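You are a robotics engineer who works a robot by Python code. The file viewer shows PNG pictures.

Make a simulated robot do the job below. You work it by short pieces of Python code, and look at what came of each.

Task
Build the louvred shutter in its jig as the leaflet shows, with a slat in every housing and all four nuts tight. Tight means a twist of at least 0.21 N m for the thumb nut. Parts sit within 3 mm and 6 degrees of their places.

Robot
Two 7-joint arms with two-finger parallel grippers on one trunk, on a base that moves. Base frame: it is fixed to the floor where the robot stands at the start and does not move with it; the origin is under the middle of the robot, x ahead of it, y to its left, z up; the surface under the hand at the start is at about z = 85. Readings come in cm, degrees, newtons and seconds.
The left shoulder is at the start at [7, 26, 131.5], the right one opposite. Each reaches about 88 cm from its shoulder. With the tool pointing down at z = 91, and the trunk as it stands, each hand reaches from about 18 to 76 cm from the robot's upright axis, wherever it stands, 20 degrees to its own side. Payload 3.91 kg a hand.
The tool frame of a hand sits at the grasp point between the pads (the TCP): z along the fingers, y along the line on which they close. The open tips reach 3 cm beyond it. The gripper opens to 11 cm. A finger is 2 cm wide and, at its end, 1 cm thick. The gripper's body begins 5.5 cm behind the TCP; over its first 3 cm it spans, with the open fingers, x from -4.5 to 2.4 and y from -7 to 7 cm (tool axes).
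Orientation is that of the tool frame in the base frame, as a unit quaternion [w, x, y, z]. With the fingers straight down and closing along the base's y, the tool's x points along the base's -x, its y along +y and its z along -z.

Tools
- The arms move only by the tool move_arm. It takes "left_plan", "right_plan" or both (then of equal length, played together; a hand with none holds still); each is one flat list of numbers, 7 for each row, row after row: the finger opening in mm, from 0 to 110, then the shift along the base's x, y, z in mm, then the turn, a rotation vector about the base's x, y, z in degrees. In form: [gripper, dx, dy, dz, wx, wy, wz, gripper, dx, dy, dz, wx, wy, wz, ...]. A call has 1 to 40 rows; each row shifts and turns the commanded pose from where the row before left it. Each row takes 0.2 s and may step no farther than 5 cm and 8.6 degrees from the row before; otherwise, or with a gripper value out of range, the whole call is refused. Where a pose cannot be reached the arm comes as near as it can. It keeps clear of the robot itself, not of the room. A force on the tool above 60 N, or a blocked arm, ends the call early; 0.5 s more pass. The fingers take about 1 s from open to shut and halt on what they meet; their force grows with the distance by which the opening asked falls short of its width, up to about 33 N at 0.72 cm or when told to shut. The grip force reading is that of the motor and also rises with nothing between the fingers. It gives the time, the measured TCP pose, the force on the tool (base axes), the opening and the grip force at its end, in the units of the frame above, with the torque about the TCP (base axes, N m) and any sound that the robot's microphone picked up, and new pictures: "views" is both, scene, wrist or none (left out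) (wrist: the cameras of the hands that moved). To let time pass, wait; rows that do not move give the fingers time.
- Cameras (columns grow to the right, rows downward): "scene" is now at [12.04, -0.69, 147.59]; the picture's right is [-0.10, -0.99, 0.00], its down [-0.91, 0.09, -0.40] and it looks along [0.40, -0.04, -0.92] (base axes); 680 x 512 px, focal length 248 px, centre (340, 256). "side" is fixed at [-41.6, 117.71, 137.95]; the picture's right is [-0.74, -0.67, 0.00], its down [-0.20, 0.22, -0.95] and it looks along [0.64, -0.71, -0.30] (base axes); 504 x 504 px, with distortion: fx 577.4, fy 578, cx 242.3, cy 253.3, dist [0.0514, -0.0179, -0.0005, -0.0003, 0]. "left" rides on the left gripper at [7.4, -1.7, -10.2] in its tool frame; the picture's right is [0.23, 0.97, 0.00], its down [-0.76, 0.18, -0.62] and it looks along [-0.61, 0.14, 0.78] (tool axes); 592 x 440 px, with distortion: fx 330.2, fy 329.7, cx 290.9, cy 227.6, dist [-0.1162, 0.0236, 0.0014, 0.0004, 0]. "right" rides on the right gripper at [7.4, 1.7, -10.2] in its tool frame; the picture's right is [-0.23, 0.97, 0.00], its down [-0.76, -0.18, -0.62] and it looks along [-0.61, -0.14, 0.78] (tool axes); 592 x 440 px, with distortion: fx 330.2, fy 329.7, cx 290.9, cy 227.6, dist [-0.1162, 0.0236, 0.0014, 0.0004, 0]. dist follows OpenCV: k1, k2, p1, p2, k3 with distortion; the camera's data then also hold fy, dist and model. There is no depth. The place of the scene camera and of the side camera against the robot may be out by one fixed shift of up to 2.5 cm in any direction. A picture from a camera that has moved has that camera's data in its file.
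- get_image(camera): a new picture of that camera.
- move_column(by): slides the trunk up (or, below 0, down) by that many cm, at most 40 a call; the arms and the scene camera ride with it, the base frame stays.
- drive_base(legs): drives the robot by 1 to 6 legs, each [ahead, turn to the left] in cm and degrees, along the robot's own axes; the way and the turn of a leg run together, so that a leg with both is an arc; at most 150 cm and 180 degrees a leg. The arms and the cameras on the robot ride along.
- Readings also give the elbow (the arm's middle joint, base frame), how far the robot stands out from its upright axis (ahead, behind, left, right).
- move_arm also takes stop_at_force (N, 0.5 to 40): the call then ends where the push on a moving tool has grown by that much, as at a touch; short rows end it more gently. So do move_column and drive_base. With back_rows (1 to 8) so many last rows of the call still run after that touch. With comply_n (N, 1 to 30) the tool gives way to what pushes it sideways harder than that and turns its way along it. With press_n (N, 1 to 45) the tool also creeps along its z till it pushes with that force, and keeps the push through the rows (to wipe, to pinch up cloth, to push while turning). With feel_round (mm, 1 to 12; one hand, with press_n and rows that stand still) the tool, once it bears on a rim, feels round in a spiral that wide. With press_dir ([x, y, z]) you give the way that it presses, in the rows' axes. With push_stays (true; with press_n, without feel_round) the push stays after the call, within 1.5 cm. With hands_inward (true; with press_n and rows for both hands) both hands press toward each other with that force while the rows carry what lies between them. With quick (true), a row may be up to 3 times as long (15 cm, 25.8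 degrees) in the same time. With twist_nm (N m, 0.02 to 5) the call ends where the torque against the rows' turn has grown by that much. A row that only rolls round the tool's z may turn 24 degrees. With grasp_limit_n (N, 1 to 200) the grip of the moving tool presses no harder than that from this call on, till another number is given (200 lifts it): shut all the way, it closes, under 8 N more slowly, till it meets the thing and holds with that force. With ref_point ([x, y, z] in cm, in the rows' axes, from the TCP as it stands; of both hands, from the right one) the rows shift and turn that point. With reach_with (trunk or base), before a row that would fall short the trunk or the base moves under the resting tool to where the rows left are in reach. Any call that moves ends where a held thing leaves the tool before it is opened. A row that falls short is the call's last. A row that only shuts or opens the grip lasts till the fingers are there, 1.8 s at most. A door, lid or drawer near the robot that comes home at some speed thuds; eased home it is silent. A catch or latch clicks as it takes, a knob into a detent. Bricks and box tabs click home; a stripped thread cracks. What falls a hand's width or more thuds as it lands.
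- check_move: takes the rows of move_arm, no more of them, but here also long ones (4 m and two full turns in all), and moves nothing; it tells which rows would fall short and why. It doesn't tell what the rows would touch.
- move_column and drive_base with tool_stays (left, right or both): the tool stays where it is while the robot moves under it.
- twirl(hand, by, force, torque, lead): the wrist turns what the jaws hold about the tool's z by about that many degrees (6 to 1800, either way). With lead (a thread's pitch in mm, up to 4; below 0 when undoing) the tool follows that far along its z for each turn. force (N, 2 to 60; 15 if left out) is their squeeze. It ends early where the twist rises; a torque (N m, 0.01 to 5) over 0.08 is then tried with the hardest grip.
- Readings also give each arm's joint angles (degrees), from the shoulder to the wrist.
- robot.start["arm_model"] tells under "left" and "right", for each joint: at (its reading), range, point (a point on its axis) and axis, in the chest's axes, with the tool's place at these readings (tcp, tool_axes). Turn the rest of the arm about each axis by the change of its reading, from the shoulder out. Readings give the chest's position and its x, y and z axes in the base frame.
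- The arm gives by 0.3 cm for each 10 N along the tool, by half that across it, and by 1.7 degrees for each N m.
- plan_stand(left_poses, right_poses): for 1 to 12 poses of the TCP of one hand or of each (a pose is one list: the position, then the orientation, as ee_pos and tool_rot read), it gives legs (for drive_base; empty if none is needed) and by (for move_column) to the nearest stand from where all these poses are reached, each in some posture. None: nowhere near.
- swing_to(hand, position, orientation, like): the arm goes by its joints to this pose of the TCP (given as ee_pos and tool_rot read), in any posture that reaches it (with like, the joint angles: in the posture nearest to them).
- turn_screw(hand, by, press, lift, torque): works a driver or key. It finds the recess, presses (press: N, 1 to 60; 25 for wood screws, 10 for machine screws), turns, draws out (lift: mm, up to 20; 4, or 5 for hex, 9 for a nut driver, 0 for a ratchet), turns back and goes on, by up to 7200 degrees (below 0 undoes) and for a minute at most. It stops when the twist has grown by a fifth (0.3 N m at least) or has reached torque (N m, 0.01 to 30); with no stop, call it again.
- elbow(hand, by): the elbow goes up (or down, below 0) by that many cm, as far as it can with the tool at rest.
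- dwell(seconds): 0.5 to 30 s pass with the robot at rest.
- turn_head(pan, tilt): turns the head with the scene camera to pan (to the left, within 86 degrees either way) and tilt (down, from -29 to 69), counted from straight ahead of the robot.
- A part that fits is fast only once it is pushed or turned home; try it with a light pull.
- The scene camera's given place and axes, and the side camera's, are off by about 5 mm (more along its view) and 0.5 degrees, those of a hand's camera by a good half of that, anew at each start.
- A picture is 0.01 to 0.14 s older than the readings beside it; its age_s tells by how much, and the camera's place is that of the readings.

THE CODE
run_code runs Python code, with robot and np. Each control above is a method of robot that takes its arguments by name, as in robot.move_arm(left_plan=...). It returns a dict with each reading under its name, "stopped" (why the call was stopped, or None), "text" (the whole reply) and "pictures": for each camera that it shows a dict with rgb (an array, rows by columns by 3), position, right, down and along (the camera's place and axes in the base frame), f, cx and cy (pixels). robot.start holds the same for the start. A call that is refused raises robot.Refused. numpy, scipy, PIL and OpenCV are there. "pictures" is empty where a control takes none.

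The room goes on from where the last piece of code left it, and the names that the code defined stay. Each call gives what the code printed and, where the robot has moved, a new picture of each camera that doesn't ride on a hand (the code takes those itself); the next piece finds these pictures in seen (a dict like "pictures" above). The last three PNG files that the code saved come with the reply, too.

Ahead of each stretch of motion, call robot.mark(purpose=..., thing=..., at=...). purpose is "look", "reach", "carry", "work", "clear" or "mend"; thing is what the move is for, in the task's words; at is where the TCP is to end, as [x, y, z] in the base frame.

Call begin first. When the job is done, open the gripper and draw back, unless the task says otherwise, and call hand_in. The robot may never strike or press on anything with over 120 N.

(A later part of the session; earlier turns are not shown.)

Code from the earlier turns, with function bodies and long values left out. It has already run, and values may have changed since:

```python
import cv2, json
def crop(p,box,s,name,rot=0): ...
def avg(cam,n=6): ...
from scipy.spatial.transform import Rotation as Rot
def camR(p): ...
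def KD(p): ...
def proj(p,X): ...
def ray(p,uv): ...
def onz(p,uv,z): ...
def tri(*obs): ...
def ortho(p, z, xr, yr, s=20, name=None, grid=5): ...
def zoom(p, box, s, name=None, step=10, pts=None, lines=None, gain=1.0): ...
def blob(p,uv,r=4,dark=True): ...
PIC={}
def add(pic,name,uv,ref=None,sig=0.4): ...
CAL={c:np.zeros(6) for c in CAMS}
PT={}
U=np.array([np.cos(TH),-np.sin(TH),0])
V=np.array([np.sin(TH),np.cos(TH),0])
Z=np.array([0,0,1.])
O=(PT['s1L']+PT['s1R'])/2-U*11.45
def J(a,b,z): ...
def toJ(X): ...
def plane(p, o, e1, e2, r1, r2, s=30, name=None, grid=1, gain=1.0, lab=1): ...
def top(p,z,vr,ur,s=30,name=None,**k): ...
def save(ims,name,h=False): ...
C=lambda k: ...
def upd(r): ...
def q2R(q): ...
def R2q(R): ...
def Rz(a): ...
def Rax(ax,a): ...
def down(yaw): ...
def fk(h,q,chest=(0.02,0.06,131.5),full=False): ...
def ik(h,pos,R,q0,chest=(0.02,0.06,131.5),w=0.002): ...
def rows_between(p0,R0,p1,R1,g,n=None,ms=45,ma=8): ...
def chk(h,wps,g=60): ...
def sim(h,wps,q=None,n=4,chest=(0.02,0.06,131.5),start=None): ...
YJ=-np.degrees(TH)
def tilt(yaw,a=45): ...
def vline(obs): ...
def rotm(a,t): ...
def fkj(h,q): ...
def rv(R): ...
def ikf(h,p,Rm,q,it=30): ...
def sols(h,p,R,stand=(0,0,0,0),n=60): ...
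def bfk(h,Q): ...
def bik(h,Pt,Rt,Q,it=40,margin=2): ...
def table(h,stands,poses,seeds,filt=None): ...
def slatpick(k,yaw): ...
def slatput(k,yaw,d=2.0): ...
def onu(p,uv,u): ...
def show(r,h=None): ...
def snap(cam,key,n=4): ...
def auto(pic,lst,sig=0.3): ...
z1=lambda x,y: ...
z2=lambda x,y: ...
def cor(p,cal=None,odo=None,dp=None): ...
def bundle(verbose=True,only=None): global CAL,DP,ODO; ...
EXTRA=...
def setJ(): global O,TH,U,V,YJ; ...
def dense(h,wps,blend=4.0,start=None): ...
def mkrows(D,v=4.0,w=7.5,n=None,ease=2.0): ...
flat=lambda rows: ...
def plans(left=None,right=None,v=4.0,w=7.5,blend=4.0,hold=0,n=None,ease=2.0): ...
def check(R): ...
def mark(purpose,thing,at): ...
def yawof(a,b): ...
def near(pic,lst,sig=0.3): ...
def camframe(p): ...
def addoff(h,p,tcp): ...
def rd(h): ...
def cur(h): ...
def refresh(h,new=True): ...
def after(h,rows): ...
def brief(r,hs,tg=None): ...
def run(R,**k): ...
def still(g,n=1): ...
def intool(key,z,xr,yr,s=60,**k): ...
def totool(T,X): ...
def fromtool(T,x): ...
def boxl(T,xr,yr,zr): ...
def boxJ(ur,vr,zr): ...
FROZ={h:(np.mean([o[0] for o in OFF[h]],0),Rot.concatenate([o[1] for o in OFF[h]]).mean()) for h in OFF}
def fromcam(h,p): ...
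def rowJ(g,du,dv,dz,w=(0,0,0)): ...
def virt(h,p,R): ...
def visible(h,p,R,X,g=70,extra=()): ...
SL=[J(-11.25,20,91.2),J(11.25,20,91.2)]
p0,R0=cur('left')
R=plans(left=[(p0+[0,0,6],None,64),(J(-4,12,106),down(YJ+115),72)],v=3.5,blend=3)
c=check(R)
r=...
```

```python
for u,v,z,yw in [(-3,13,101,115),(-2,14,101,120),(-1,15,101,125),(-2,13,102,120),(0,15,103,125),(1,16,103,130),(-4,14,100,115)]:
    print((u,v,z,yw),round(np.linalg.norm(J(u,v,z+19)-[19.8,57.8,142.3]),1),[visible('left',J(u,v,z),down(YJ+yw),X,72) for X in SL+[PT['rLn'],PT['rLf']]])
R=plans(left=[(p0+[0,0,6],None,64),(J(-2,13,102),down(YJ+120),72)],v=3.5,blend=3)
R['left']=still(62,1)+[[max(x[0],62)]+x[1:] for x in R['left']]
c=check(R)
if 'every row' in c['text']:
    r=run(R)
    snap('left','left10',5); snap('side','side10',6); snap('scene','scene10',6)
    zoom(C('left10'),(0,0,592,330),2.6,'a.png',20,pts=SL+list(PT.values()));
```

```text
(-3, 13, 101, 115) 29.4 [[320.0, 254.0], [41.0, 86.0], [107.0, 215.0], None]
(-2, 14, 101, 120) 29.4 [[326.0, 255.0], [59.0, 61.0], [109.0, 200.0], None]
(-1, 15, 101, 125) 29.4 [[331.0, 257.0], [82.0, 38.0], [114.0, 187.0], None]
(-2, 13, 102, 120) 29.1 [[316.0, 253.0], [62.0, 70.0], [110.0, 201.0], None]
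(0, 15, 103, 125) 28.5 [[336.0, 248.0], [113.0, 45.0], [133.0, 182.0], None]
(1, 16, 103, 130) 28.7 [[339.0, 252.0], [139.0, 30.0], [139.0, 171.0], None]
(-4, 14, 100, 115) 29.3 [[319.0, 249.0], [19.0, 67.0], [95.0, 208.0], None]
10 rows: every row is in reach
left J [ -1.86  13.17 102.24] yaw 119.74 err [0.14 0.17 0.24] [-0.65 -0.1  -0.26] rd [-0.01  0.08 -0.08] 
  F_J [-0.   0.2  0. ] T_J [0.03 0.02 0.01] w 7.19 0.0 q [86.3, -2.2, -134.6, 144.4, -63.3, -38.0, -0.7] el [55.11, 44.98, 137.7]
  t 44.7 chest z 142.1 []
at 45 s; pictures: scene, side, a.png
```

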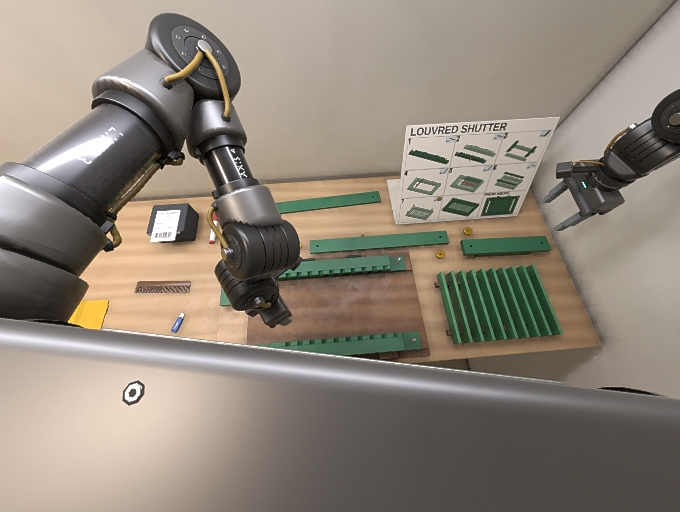

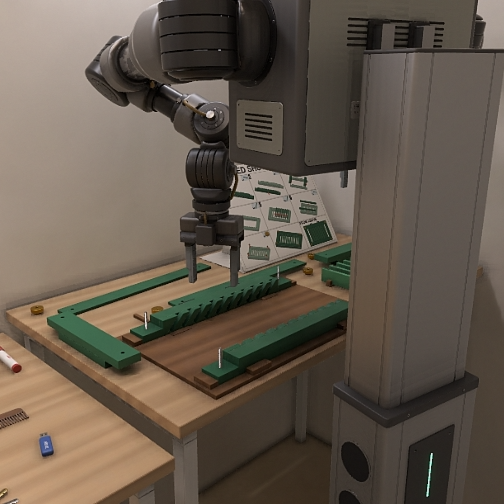

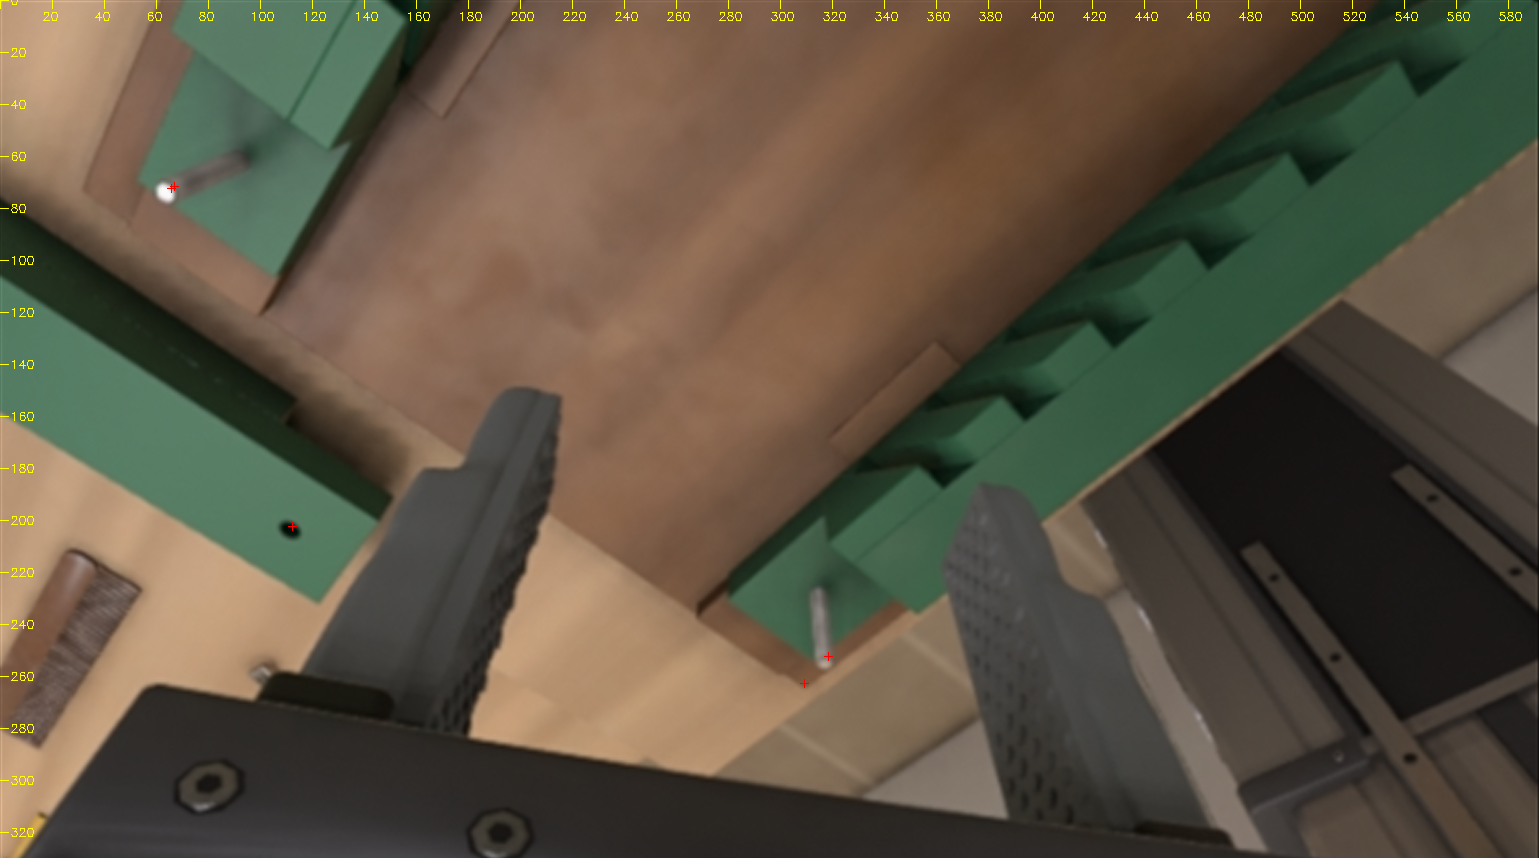

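```python
save([zoom(C('left10'),(50,40,110,90),10,None,5),zoom(C('left10'),(295,215,345,265),10,None,5),zoom(C('side10'),(205,335,240,375),12,None,5)],'a.png',h=True)
save([top(C('left10'),89.1,(24,-6),(16,-16),36,grid=1)],'b.png')
```

```text
at 45 s; pictures: a.png, b.png
```

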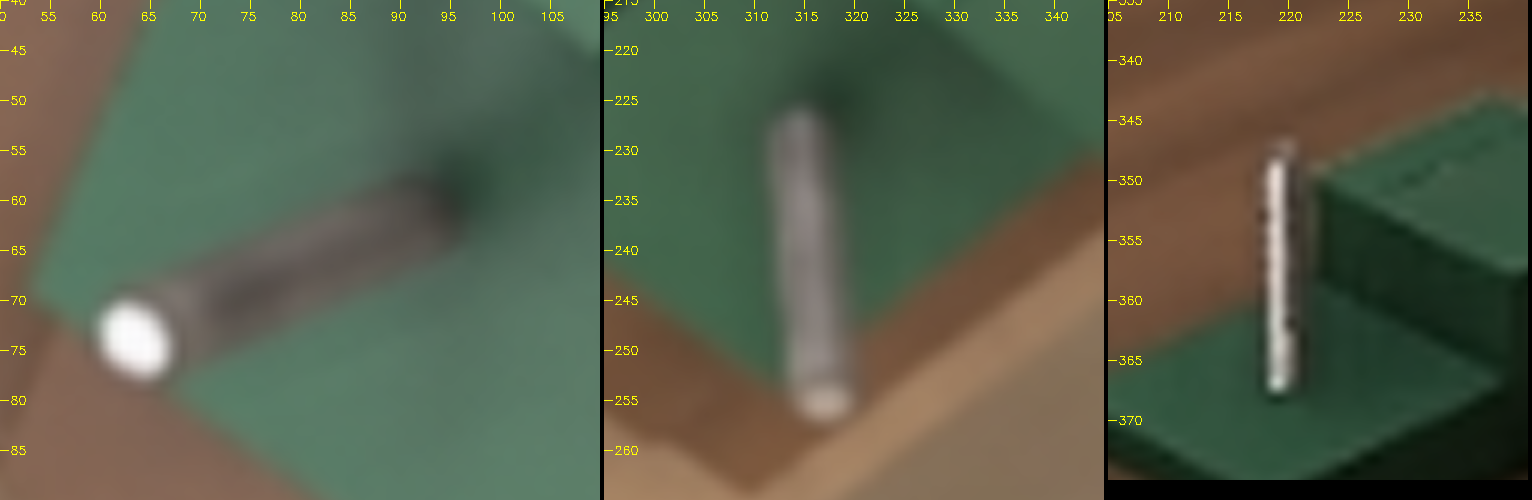

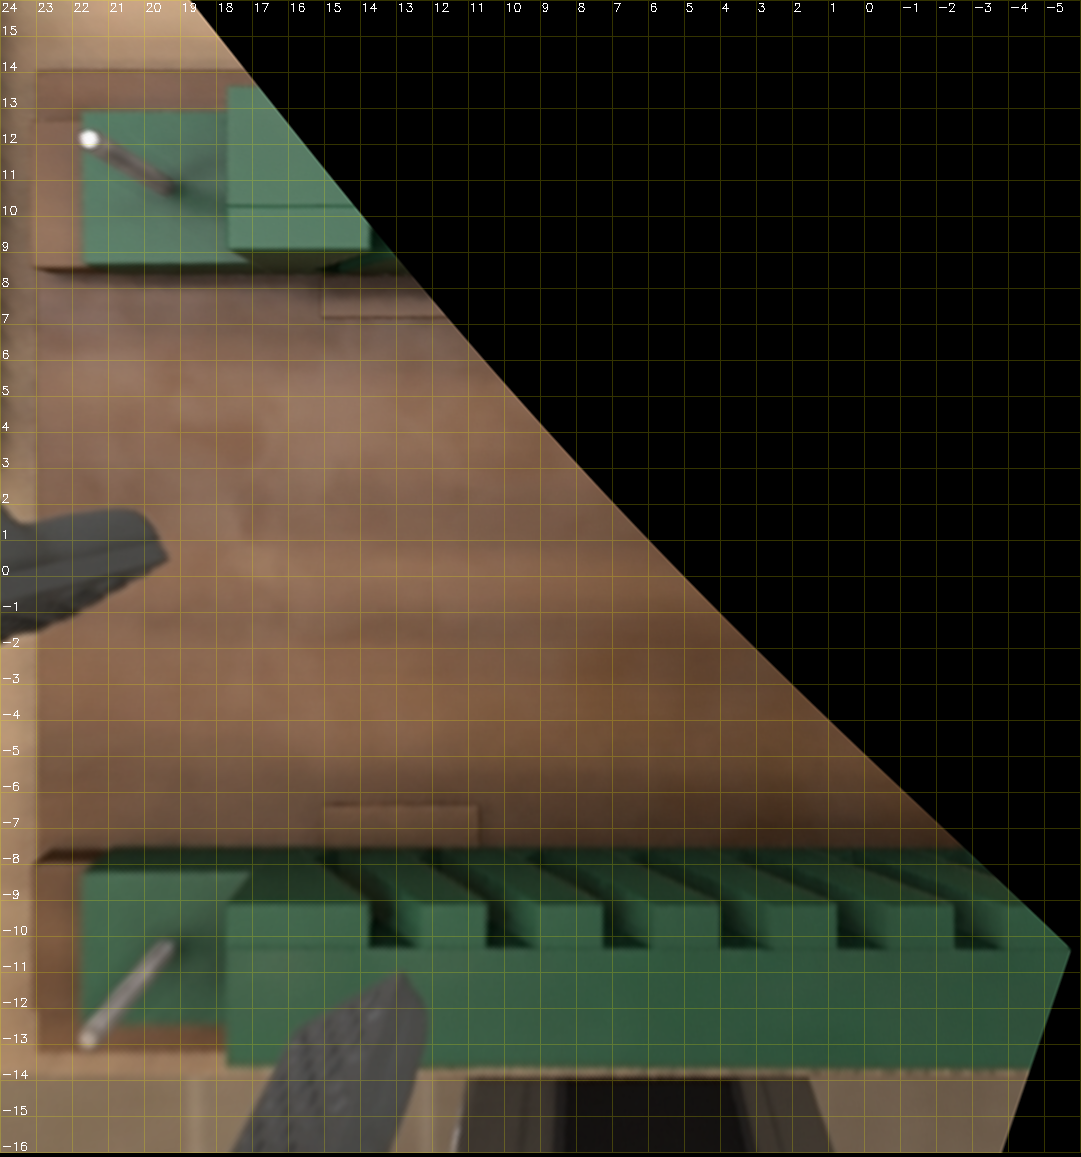

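```python
auto('left10',[('s1L',(63.5,74),-6),('rLn',z2(290,529),6)])
add('left10','s3L',(316.8,255.3),None,0.4); add('side10','s3L',(219.6,347.6),None,0.5)
PT['s3L']=J(-11.25,20,91.28)
EXTRA+=[lambda X:(X['s3L'][2]-X['s1L'][2])/0.03,lambda X:np.array([np.linalg.norm(X[a]-X[b])-d for a,b,d in[('fsL','fsR',40),('nsL','nsR',40),('s1L','s1R',40),('s2L','s2R',40),('rLf','rLn',22.5),('rRL','rRR',22.5)]])/0.03]
bundle(); setJ()
```

```text
cost 22.4 n 169 odo [-0.07 -0.06  0.01]
scene [ 1.71 -1.06  0.09  0.    0.11 -0.12] [0.18 0.22 0.17 0.16 0.12 0.1 ]
side [ 0.27 -0.76  1.93 -0.15  0.03  0.21] [0.27 0.33 0.19 0.12 0.11 0.1 ]
left [ 0.   -0.35 -0.11  0.29 -0.15  0.1 ] [0.06 0.11 0.13 0.1  0.1  0.1 ]
right [ 0.19  0.04 -0.05 -0.08  0.36  0.25] [0.07 0.13 0.13 0.13 0.08 0.08]
sceneB [ 1.76 -1.18  0.07 -0.07  0.1  -0.14] [0.18 0.26 0.16 0.19 0.11 0.07]
{'left0': [-0.0, 0.01, 0.02, 0.01, 0.0, 0.01], 'left10': [-0.01, -0.02, -0.04, -0.02, 0.01, -0.01], 'left2': [0.01, -0.02, 0.02, -0.04, -0.02, -0.01], 'left3': [0.03, 0.03, -0.03, 0.02, -0.01, 0.0], 'left4': [-0.05, -0.01, 0.02, 0.0, 0.01, 0.0], 'right0': [0.0, -0.01, -0.01, -0.03, 0.0, -0.02], 'right2': [0.01, 0.02, 0.02, 0.04, -0.03, 0.01], 'right3': [-0.0, 0.01, -0.01, 0.01, 0.0, 0.01]}
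N1 [75.89 56.45 86.42] [40.24 29.45 86.42] [0.08 0.07 0.18] 6 []
N2 [55.05 38.75 86.41] [20.56 10.47 86.41] [0.05 0.05 0.18] 5 []
N3 [45.33 -5.92 86.41] [ 13.68 -34.73  86.41] [0.07 0.06 0.18] 5 []
N4 [ 52.13 -17.48  86.41] [ 21.21 -45.84  86.41] [0.11 0.08 0.18] 2 []
fsL [70.61 50.87 85.77] [35.32 23.55 85.77] [0.06 0.05 0.17] 7 []
fsR [70.37 10.88 85.78] [ 37.61 -16.38  85.78] [0.07 0.06 0.17] 6 []
jNL [20.07 55.51 85.74] [-15.41  24.98  85.74] [0.12 0.13 0.2 ] 2 []
jNR [16.94  5.62 85.69] [-15.38 -25.01  85.69] [0.11 0.13 0.23] 3 []
nsL [53.66 32.41 86.56] [19.57  4.05 86.56] [0.04 0.04 0.17] 9 []
nsR [51.11 -7.51 86.57] [ 19.56 -35.95  86.57] [0.09 0.05 0.19] 4 []
rLf [62.85 57.83 88.34] [27.13 30.   88.34] [0.05 0.05 0.16] 6 []
rLn [40.4  59.26 88.34] [ 4.64 30.01 88.34] [0.05 0.05 0.16] 6 []
rRL [ 45.84 -15.09  88.34] [ 14.78 -43.85  88.34] [0.08 0.06 0.16] 5 []
rRR [ 43.74 -37.5   88.34] [ 14.1  -66.35  88.34] [0.09 0.06 0.16] 7 []
s1L [46.37 48.89 91.38] [11.25 20.04 91.38] [0.04 0.04 0.16] 7 []
s1R [43.83  8.97 91.38] [ 11.24 -19.96  91.38] [0.06 0.04 0.16] 4 []
s2L [61.79 50.32 90.34] [26.55 22.44 90.34] [0.06 0.05 0.18] 5 []
s2R [59.05 10.42 90.34] [ 26.34 -17.56  90.34] [0.1  0.06 0.18] 4 []
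s3L [23.93 50.4  91.38] [-11.24  20.13  91.38] [0.08 0.08 0.16] 2 []
sl0f [38.85 -3.26 88.96] [  7.05 -32.49  88.96] [0.11 0.09 0.23] 4 []
sl0n [18.7  -1.92 88.98] [-13.15 -32.42  88.98] [0.12 0.14 0.24] 3 []
sl9f [ 37.15 -31.3   88.75] [  7.13 -60.57  88.75] [0.1  0.1  0.21] 5 []
sl9n [ 17.03 -29.79  88.93] [-13.04 -60.35  88.93] [0.12 0.1  0.2 ] 4 []
at 45 s; pictures: none, as the robot has not moved
```

```python
cL=(PT['rLf']+PT['rLn'])/2; dL=PT['rLf']-PT['rLn']; yL=np.degrees(np.arctan2(dL[1],dL[0]))
gL=np.array([cL[0],cL[1],88.8]); print(toJ(gL),yL,YJ)
R=plans(left=[(gL+[0,0,9],down(yL+180),70),(gL,None,66)],v=3.5,blend=5)
c=check(R)
if 'every row' in c['text']:
    mark('reach','left rail',gL)
    r=run(R)
    snap('left','left11',5)
    save([zoom(C('left11'),(0,0,592,330),2,None,20),intool('left11',cur('left')[0][2]-88.34,(8,-6),(4,-4),grid=0.5,lab=2)],'a.png')
```

```text
[15.87994942 29.96901871 88.8       ] -3.6515344165966312 -3.648357429047983
13 rows: every row is in reach
left J [15.82 29.97 88.32] yaw 179.94 err [-0.06 -0.   -0.48] [ 0.16  0.22 -0.06] rd [0.04 0.18 0.16] 
  F_J [-0.1 -0.6 -0.4] T_J [0.02 0.   0.02] w 6.55 0.0 q [69.6, 46.5, -123.4, 102.8, -44.7, -23.0, -28.3] el [51.34, 76.61, 131.12]
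  t 48.5 chest z 142.37 []
at 49 s; pictures: scene, side, a.png
```

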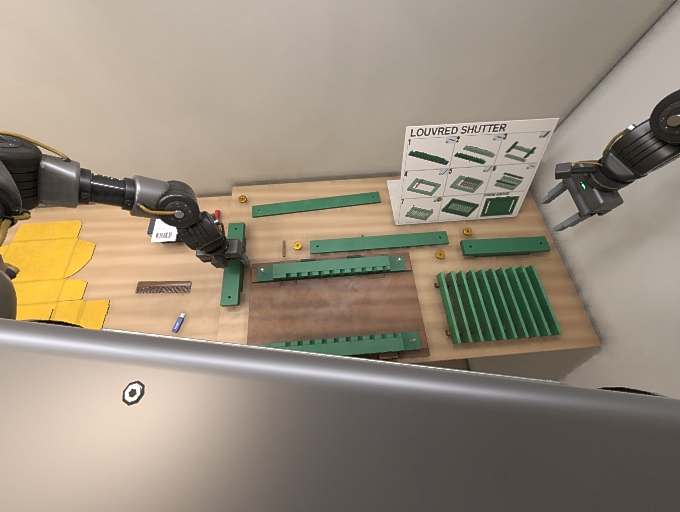

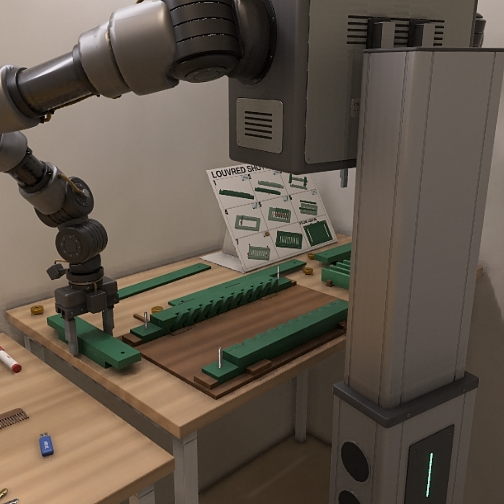

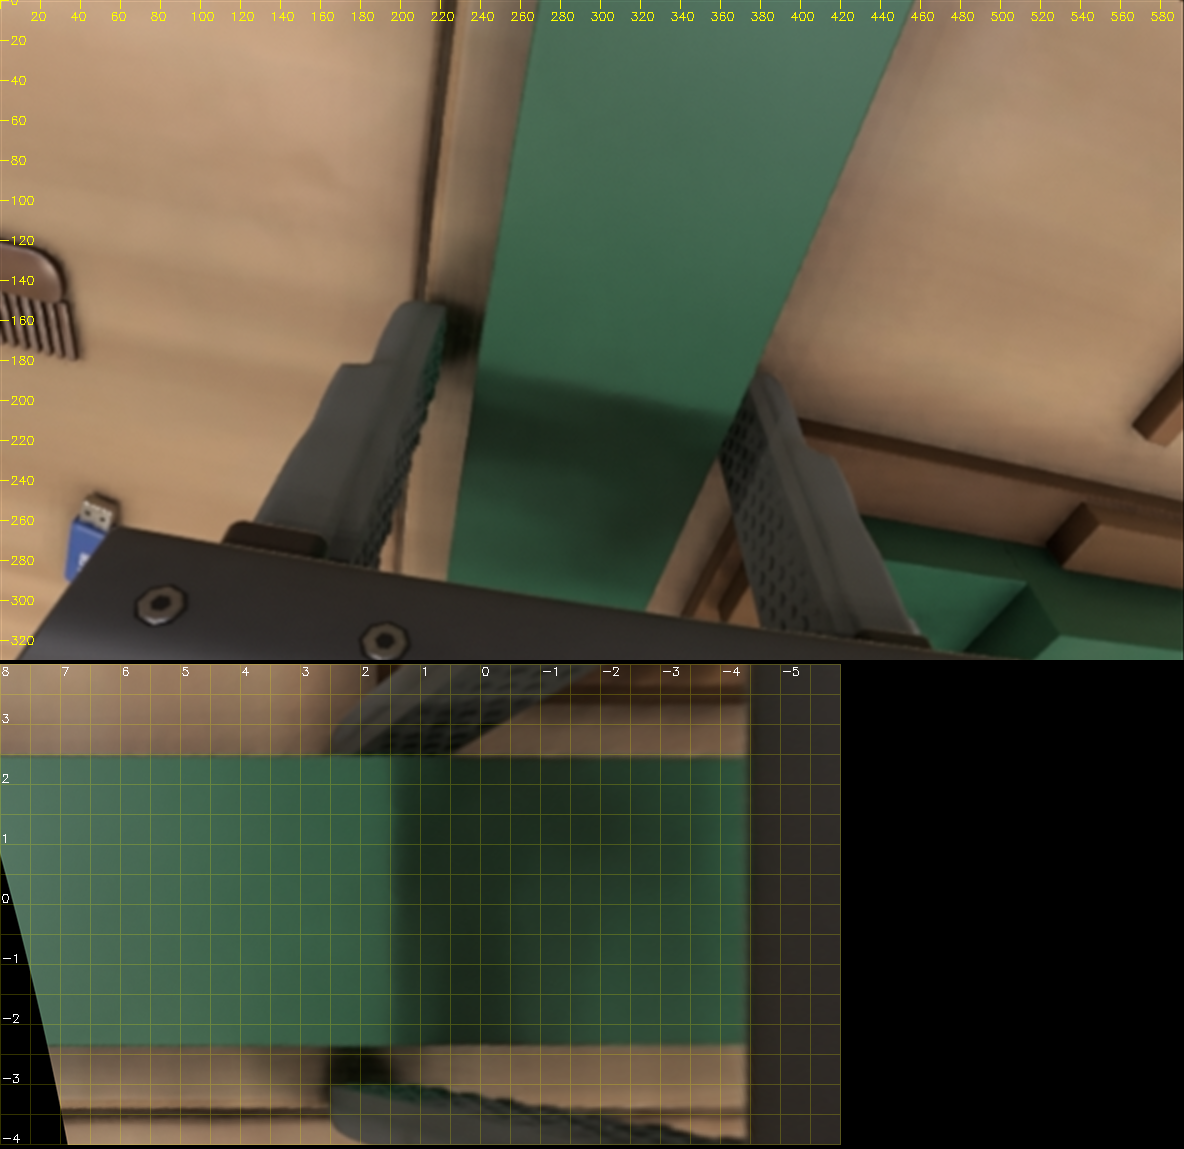

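```python
r=run({'left':[rowJ(56,0.05,0,0.4)]+still(0,1)})
snap('left','left12',4); T12=PIC['left12']['tcp']
ha,hb=totool(T12,PT['rLf']),totool(T12,PT['rLn']); print(ha,hb)
def edges_y(key,z,xs=(6,4,2.5,-1.5,-3.5),hw=2.4):
    p,R=PIC[key]['tcp']; M=R.as_matrix(); out=[]
    for sgn in(1,-1):
        row=[]
        for x in xs:
            im=plane(C(key),p+M[:,2]*z,M[:,0],M[:,1],(x-.4,x+.4),(sgn*hw-.4,sgn*hw+.4),100,grid=0).astype(float).mean(1)
            g=np.linalg.norm(np.gradient(im,axis=0),axis=1); i=g.argmax(); w=np.clip(g-0.5*g[i],0,None); w[abs(np.arange(len(g))-i)>8]=0
            row.append(sgn*hw-.4+(w@np.arange(len(g)))/w.sum()/100)
        out.append(row)
    return np.array(out)
E=edges_y('left12',ha[2]); print(E.round(3),E.mean(0).round(3))
```

```text
left J [15.81 29.84 88.8 ] yaw 179.97 err [-0.06 -0.12  0.08] [-0.05 -0.06  0.04] rd [0.12 0.31 0.13] 
  F_J [0.2 0.4 0.2] T_J [-0.01  0.15  0.01] w 4.87 32.7 q [70.2, 46.7, -123.2, 103.5, -45.4, -23.1, -27.8] el [50.94, 76.65, 131.15]
  t 49.7 chest z 142.37 []
[11.32088903 -0.1301038   0.43262592] [-11.17759165  -0.12051164   0.49594364]
[[ 2.404  2.401  2.396  2.383  2.382]
 [-2.431 -2.436 -2.435 -2.491 -2.63 ]] [-0.013 -0.018 -0.019 -0.054 -0.124]
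at 50 s; pictures: scene, side
```

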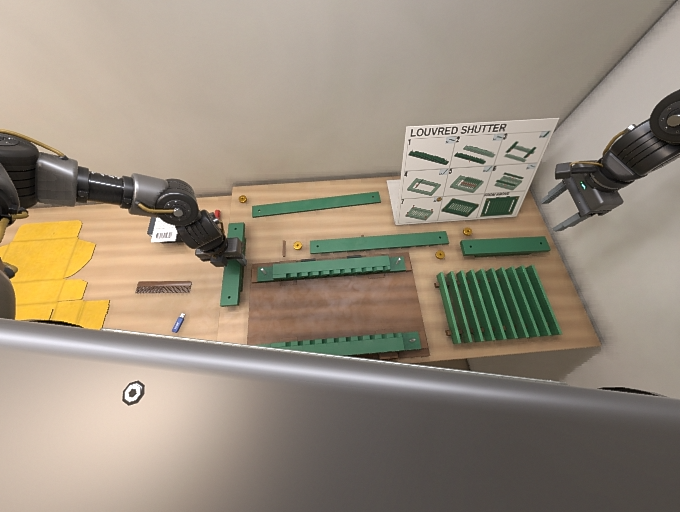

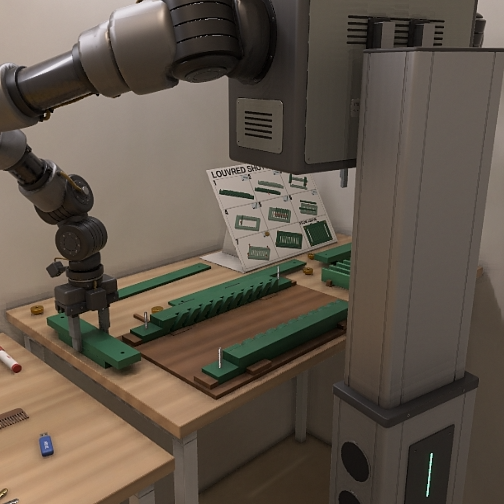

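```python
def edgeJ(key,z,axis,val,rng_,half=0.35,s=100):
    # position of an edge normal to 'axis' (u or v) near val, averaged over rng_ of the other axis
    p=C(key) if isinstance(key,str) else key
    e1,e2=(V,U) if axis=='u' else (U,V)
    im=plane(p,O+z*Z,e1,e2,rng_,(val-half,val+half),s,grid=0).astype(float).mean(1)
    g=np.linalg.norm(np.gradient(im,axis=0),axis=1); i=g.argmax(); w=np.clip(g-0.5*g[i],0,None); w[abs(np.arange(len(g))-i)>0.15*s]=0
    return round(val-half+(w@np.arange(len(g)))/w.sum()/s,3)
save([top(C(k),85.75,(38,14),(24,8),33,grid=1) for k in ['left11','left12']],'a.png',h=True)
for k in ['left11','left12']:
    print(k,edgeJ(k,85.1,'v',34.1,(19,22),0.5),edgeJ(k,85.75,'u',15.4,(19.5,23),0.2),edgeJ(k,86.75,'v',16,(14.2,15),0.3),edgeJ(k,88.34,'v',32.3,(19,22)),edgeJ(k,88.34,'v',27.5,(19,22)))
print(edgeJ('left10',85.75,'u',15.4,(21,23),0.2),edgeJ('left10',88.34,'v',32.3,(5,10)),edgeJ('left10',88.34,'v',27.5,(5,10)))
```

```text
left11 33.851 15.528 15.917 32.311 27.49
left12 33.77 15.423 15.763 32.27 27.43
15.541 32.386 27.507
at 50 s; pictures: a.png
```

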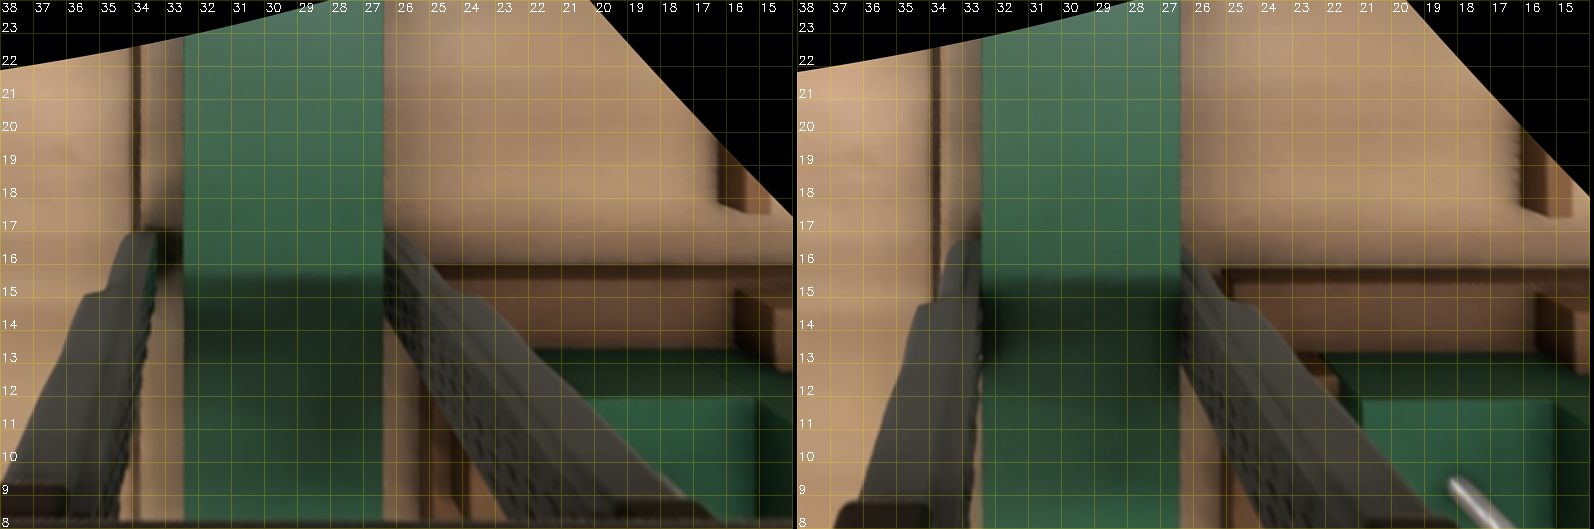

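```python
from scipy.ndimage import map_coordinates, gaussian_filter
TH0=dict(ZJ=85.75,PU=15.5,PV=24.95,ju=0,jv=0,jy=0,W=4.5,H=3.25,LH=1.65,SH=17.6,SL=22.5,HD=1.2,PI=3.18,V0=13.75,OP=1.41,ST=5.63,au=11.25,av=0,ay=0,bu=-11.3,bv=0.05,by=0,BH=1.0)
MT=dict(TH0)
def fr(u,v,y):
    c,s=np.cos(np.radians(y)),np.sin(np.radians(y))
    return lambda a,b,z:np.array([u+c*a-s*b,v+s*a+c*b,z])
def rect(f,ar,br,z,nm):
    c=[f(ar[0],br[0],z),f(ar[0],br[1],z),f(ar[1],br[1],z),f(ar[1],br[0],z)]
    return [(nm,c[i],c[(i+1)%4]) for i in range(4)]
def model(t):
    E=[];B=[];zj=t['ZJ']; f=fr(t['ju'],t['jv'],t['jy'])
    E+=rect(f,(-t['PU'],t['PU']),(-t['PV'],t['PV']),zj,'plate')
    for su in(1,-1):
        for sv in(1,-1):
            B.append((f(su*9,sv*22.6,zj),f(su*13.5,sv*24.5,zj+1.05))); B.append((f(su*13.55,sv*11,zj),f(su*15.4,sv*16,zj+1.05)))
    for k,sg in(('a',1),('b',-1)):
        f=fr(t[k+'u'],t[k+'v'],t[k+'y']); w=t['W']/2*sg; zt=zj+t['H']; zl=zj+t['LH']; wi=-w+sg*t['HD']
        E.append((k+'out',f(w,-t['SH'],zt),f(w,t['SH'],zt)))
        for sv in(1,-1):
            E.append((k+'sh',f(-w,sv*t['SH'],zt),f(w,sv*t['SH'],zt)))
            E+=[(k+'lap',f(w,sv*t['SH'],zl),f(w,sv*t['SL'],zl)),(k+'lap',f(-w,sv*t['SH'],zl),f(-w,sv*t['SL'],zl)),(k+'end',f(-w,sv*t['SL'],zl),f(w,sv*t['SL'],zl))]
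        prev=t['SH']
        for i in range(10):
            a=t['V0']-i*t['PI']; b=a-t['OP']
            E+=[(k+'in',f(-w,prev,zt),f(-w,a,zt)),(k+'hup%d'%i,f(-w,a,zt),f(wi,a,zt)),(k+'hlo%d'%i,f(-w,b,zt),f(wi,b,zt)),(k+'hb%d'%i,f(wi,a,zt),f(wi,a-0.8,zt))]; prev=b
        E.append((k+'in',f(-w,prev,zt),f(-w,-t['SH'],zt)))
        B+=[(f(-w*.98,-t['SH']+.03,zj),f(w*.98,t['SH']-.03,zt-.03)),(f(-w*.98,-t['SL']+.03,zj),f(w*.98,t['SL']-.03,zl-.03))]
        for sv in(1,-1): B.append((f(-.45,sv*20-.45,zl),f(.45,sv*20+.45,zj+t['ST']+.2)))
    for sv in(1,-1): B.append((np.array([13.55,sv*4.7,88]),np.array([14.7,sv*9.6,89.3])))
    return E,B
def Jw(X): X=np.asarray(X); return O+X[...,0:1]*U+X[...,1:2]*V+X[...,2:3]*Z
def hit(a,Bp,lo,hi):
    lo,hi=np.minimum(lo,hi),np.maximum(lo,hi); d=Bp-a; d=np.where(abs(d)<1e-9,1e-9,d)
    t1,t2=(lo-a)/d,(hi-a)/d; tn=np.minimum(t1,t2).max(1); tf=np.maximum(t1,t2).min(1)
    return (tn<tf)&(tf>0)&(tn<0.999)
def gboxes(g):
    w=g/2; return [((-4.7,-5.7,-11),(2.6,5.7,-5.55)),((-1.3,w-.25,-6),(1.3,w+1.25,3.2)),((-1.3,-w-1.25,-6),(1.3,-w+.25,3.2)),((-1.3,w,-6),(1.3,w+1.8,0.3)),((-1.3,-w-1.8,-6),(1.3,-w,0.3)),((-1.6,-w-2,-7),(1.6,-w+.3,-4.3)),((-1.6,w-.3,-7),(1.6,w+2,-4.3))]
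def findedges(key,E,B=(),R=3.5,thr=5,skip=(),step=5,cam=None,Jf=True,heldocc=True):
    p=PIC[key]; c=cam or C(key); cv=Jw if Jf else (lambda x:np.asarray(x))
    if 'fl' not in p: p['fl']=gaussian_filter(p['rgb'].astype(float),(0.6,0.6,0))
    idx=[];ts=[]
    for i,(nm,a,b) in enumerate(E):
        if nm.startswith(tuple(skip)) and skip: continue
        L=np.linalg.norm(b-a); dist=max(np.linalg.norm(cv((a+b)/2)-c['position']),10); px=dist/c['f']; m=min(0.35,3*px/L)
        n=int(np.clip(L*(1-2*m)/px/step,1,40)); idx+=[i]*n; ts+=list(m+(1-2*m)*(np.arange(n)+.5)/n)
    idx=np.array(idx);ts=np.array(ts); A_=np.array([e[1] for e in E])[idx]; B_=np.array([e[2] for e in E])[idx]
    XJ=A_+(B_-A_)*ts[:,None]; X=cv(XJ); uv=proj(c,X); H_,W_=p['rgb'].shape[:2]
    cc=(X-c['position'])@camR(c).T
    ok=(uv[:,0]>7)&(uv[:,0]<W_-8)&(uv[:,1]>7)&(uv[:,1]<H_-8)&(np.hypot(cc[:,0],cc[:,1])<1.45*cc[:,2])
    for lo,hi in list(B)+p.get('occ',[]): ok&=~hit(toJ(c['position']),toJ(X),np.array(lo,float),np.array(hi,float))
    if 'tcp' in p:
        T=p['tcp']; a=totool(T,cor(dict(p,key=None,old=False))['position']); Tc=tcpof(c)
        for lo,hi in gboxes(p['g'])+(p.get('held',[]) if heldocc else []): ok&=~hit(a,totool(Tc,X),np.array(lo,float),np.array(hi,float))
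    idx,ts,X,uv,A_,B_=idx[ok],ts[ok],X[ok],uv[ok],A_[ok],B_[ok]
    if not len(idx): return dict(idx=idx,t=ts,uv=uv,n=uv,mag=ts)
    dd=(cv(B_)-cv(A_)); dd/=np.linalg.norm(dd,axis=1)[:,None]
    tg=proj(c,X+0.05*dd)-uv; tg/=np.linalg.norm(tg,axis=1)[:,None]; nr=np.c_[-tg[:,1],tg[:,0]]
    ss=np.arange(-R-1,R+1.01,.25); G=uv[:,None,None]+ss[None,:,None,None]*nr[:,None,None]+np.array([-1.5,0,1.5])[None,None,:,None]*tg[:,None,None]
    I=np.stack([map_coordinates(p['fl'][...,ch],[G[...,1],G[...,0]],order=1,mode='nearest') for ch in range(3)],-1).mean(2)
    g=np.linalg.norm(I[:,4:]-I[:,:-4],axis=2); s2=ss[2:-2]; g=gaussian_filter(g,(0,1.5))
    pk=(g[:,1:-1]>=g[:,:-2])&(g[:,1:-1]>g[:,2:]); sc_=np.where(pk,g[:,1:-1]*np.exp(-.5*(s2[1:-1]/(R*.7))**2),0); j=sc_.argmax(1)+1; k=np.arange(len(j))
    a,b,c_=g[k,j-1],g[k,j],g[k,j+1]; off=s2[j]+0.25*0.5*(a-c_)/np.minimum(a-2*b+c_,-1e-9)
    ok=(sc_.max(1)>0)&(b>thr)
    return dict(idx=idx[ok],t=ts[ok],uv=(uv+off[:,None]*nr)[ok],n=nr[ok],mag=b[ok])
def tcpof(c):
    # TCP pose that goes with a corrected camera c
    h=c['cam']; cal=CAL[h]; R2=camR(c); R=Rot.from_rotvec(np.radians(cal[3:])).as_matrix()@R2
    return fromcam(h,dict(position=c['position']-cal[:3]@R,right=R[0],down=R[1],along=R[2]))
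def eres(c,E,m,Jf=True):
    A_=np.array([e[1] for e in E])[m['idx']]; B_=np.array([e[2] for e in E])[m['idx']]; X=A_+(B_-A_)*m['t'][:,None]
    return ((proj(c,Jw(X) if Jf else X)-m['uv'])*m['n']).sum(1)
def drawm(key,E,m,box=(0,0,592,330),s=2.6,c=None,Jf=True):
    c=c or C(key); im=zoom(c,box,s,None,0,gain=1.2); r=eres(c,E,m,Jf)
    for uv,e in zip(m['uv'],r): cv2.circle(im,tuple(((uv-box[:2])*s).round().astype(int).tolist()),2,(0,255,255) if abs(e)<.6 else (255,0,0),-1)
    return im
for k,g in dict(left0=11,right0=11,left2=11,right2=11,left3=6.8,right3=7,left4=6,left5=4.5,left6=4.5,left7=4.5,left8=4.5,left9=4.5,left10=7.2,left11=6.6,left12=4.9).items(): PIC[k]['g']=g; PIC[k]['key']=k
for k in['left6','left7']: PIC[k]['held']=[((-23,-2.4,0.3),(23,2.4,3.7))]
for k in['left11','left12']: PIC[k]['held']=[((-13.6,-2.6,-0.1),(13.6,2.6,3.7))]
EP={k:('b',) for k in['left0','right0','right2','left3','left4','left6']}; EP.update({k:() for k in['left10','left11','left12']})
for k in['left0','right0','right2','left3','left4']: PIC[k]['occ']=[((17.2,-38.6,85.9),(21.9,6.6,86.6)),((24.1,-20.2,85),(28.8,25,88.4))]
E,B=model(MT); MS={k:findedges(k,E,B,skip=EP[k]) for k in EP}
print({k:(len(m['t']),np.round(np.median(abs(eres(C(k),E,m))),2)) for k,m in MS.items()})
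save([drawm('left10',E,MS['left10'])],'a.png'); save([drawm('right2',E,MS['right2'])],'b.png'); save([drawm('left3',E,MS['left3'],s=1.3),drawm('left12',E,MS['left12'],s=1.3)],'c.png',h=True)
```

```text
numpy/_core/fromnumeric.py:3860: RuntimeWarning: Mean of empty slice.
  return _methods._mean(a, axis=axis, dtype=dtype,
numpy/_core/_methods.py:144: RuntimeWarning: invalid value encountered in scalar divide
  ret = ret.dtype.type(ret / rcount)
{'left0': (116, np.float64(0.5)), 'right0': (72, np.float64(0.99)), 'right2': (168, np.float64(0.63)), 'left3': (45, np.float64(1.74)), 'left4': (9, np.float64(1.01)), 'left6': (0, np.float64(nan)), 'left10': (141, np.float64(0.97)), 'left11': (25, np.float64(0.55)), 'left12': (26, np.float64(1.86))}
at 50 s; pictures: a.png, b.png, c.png
```

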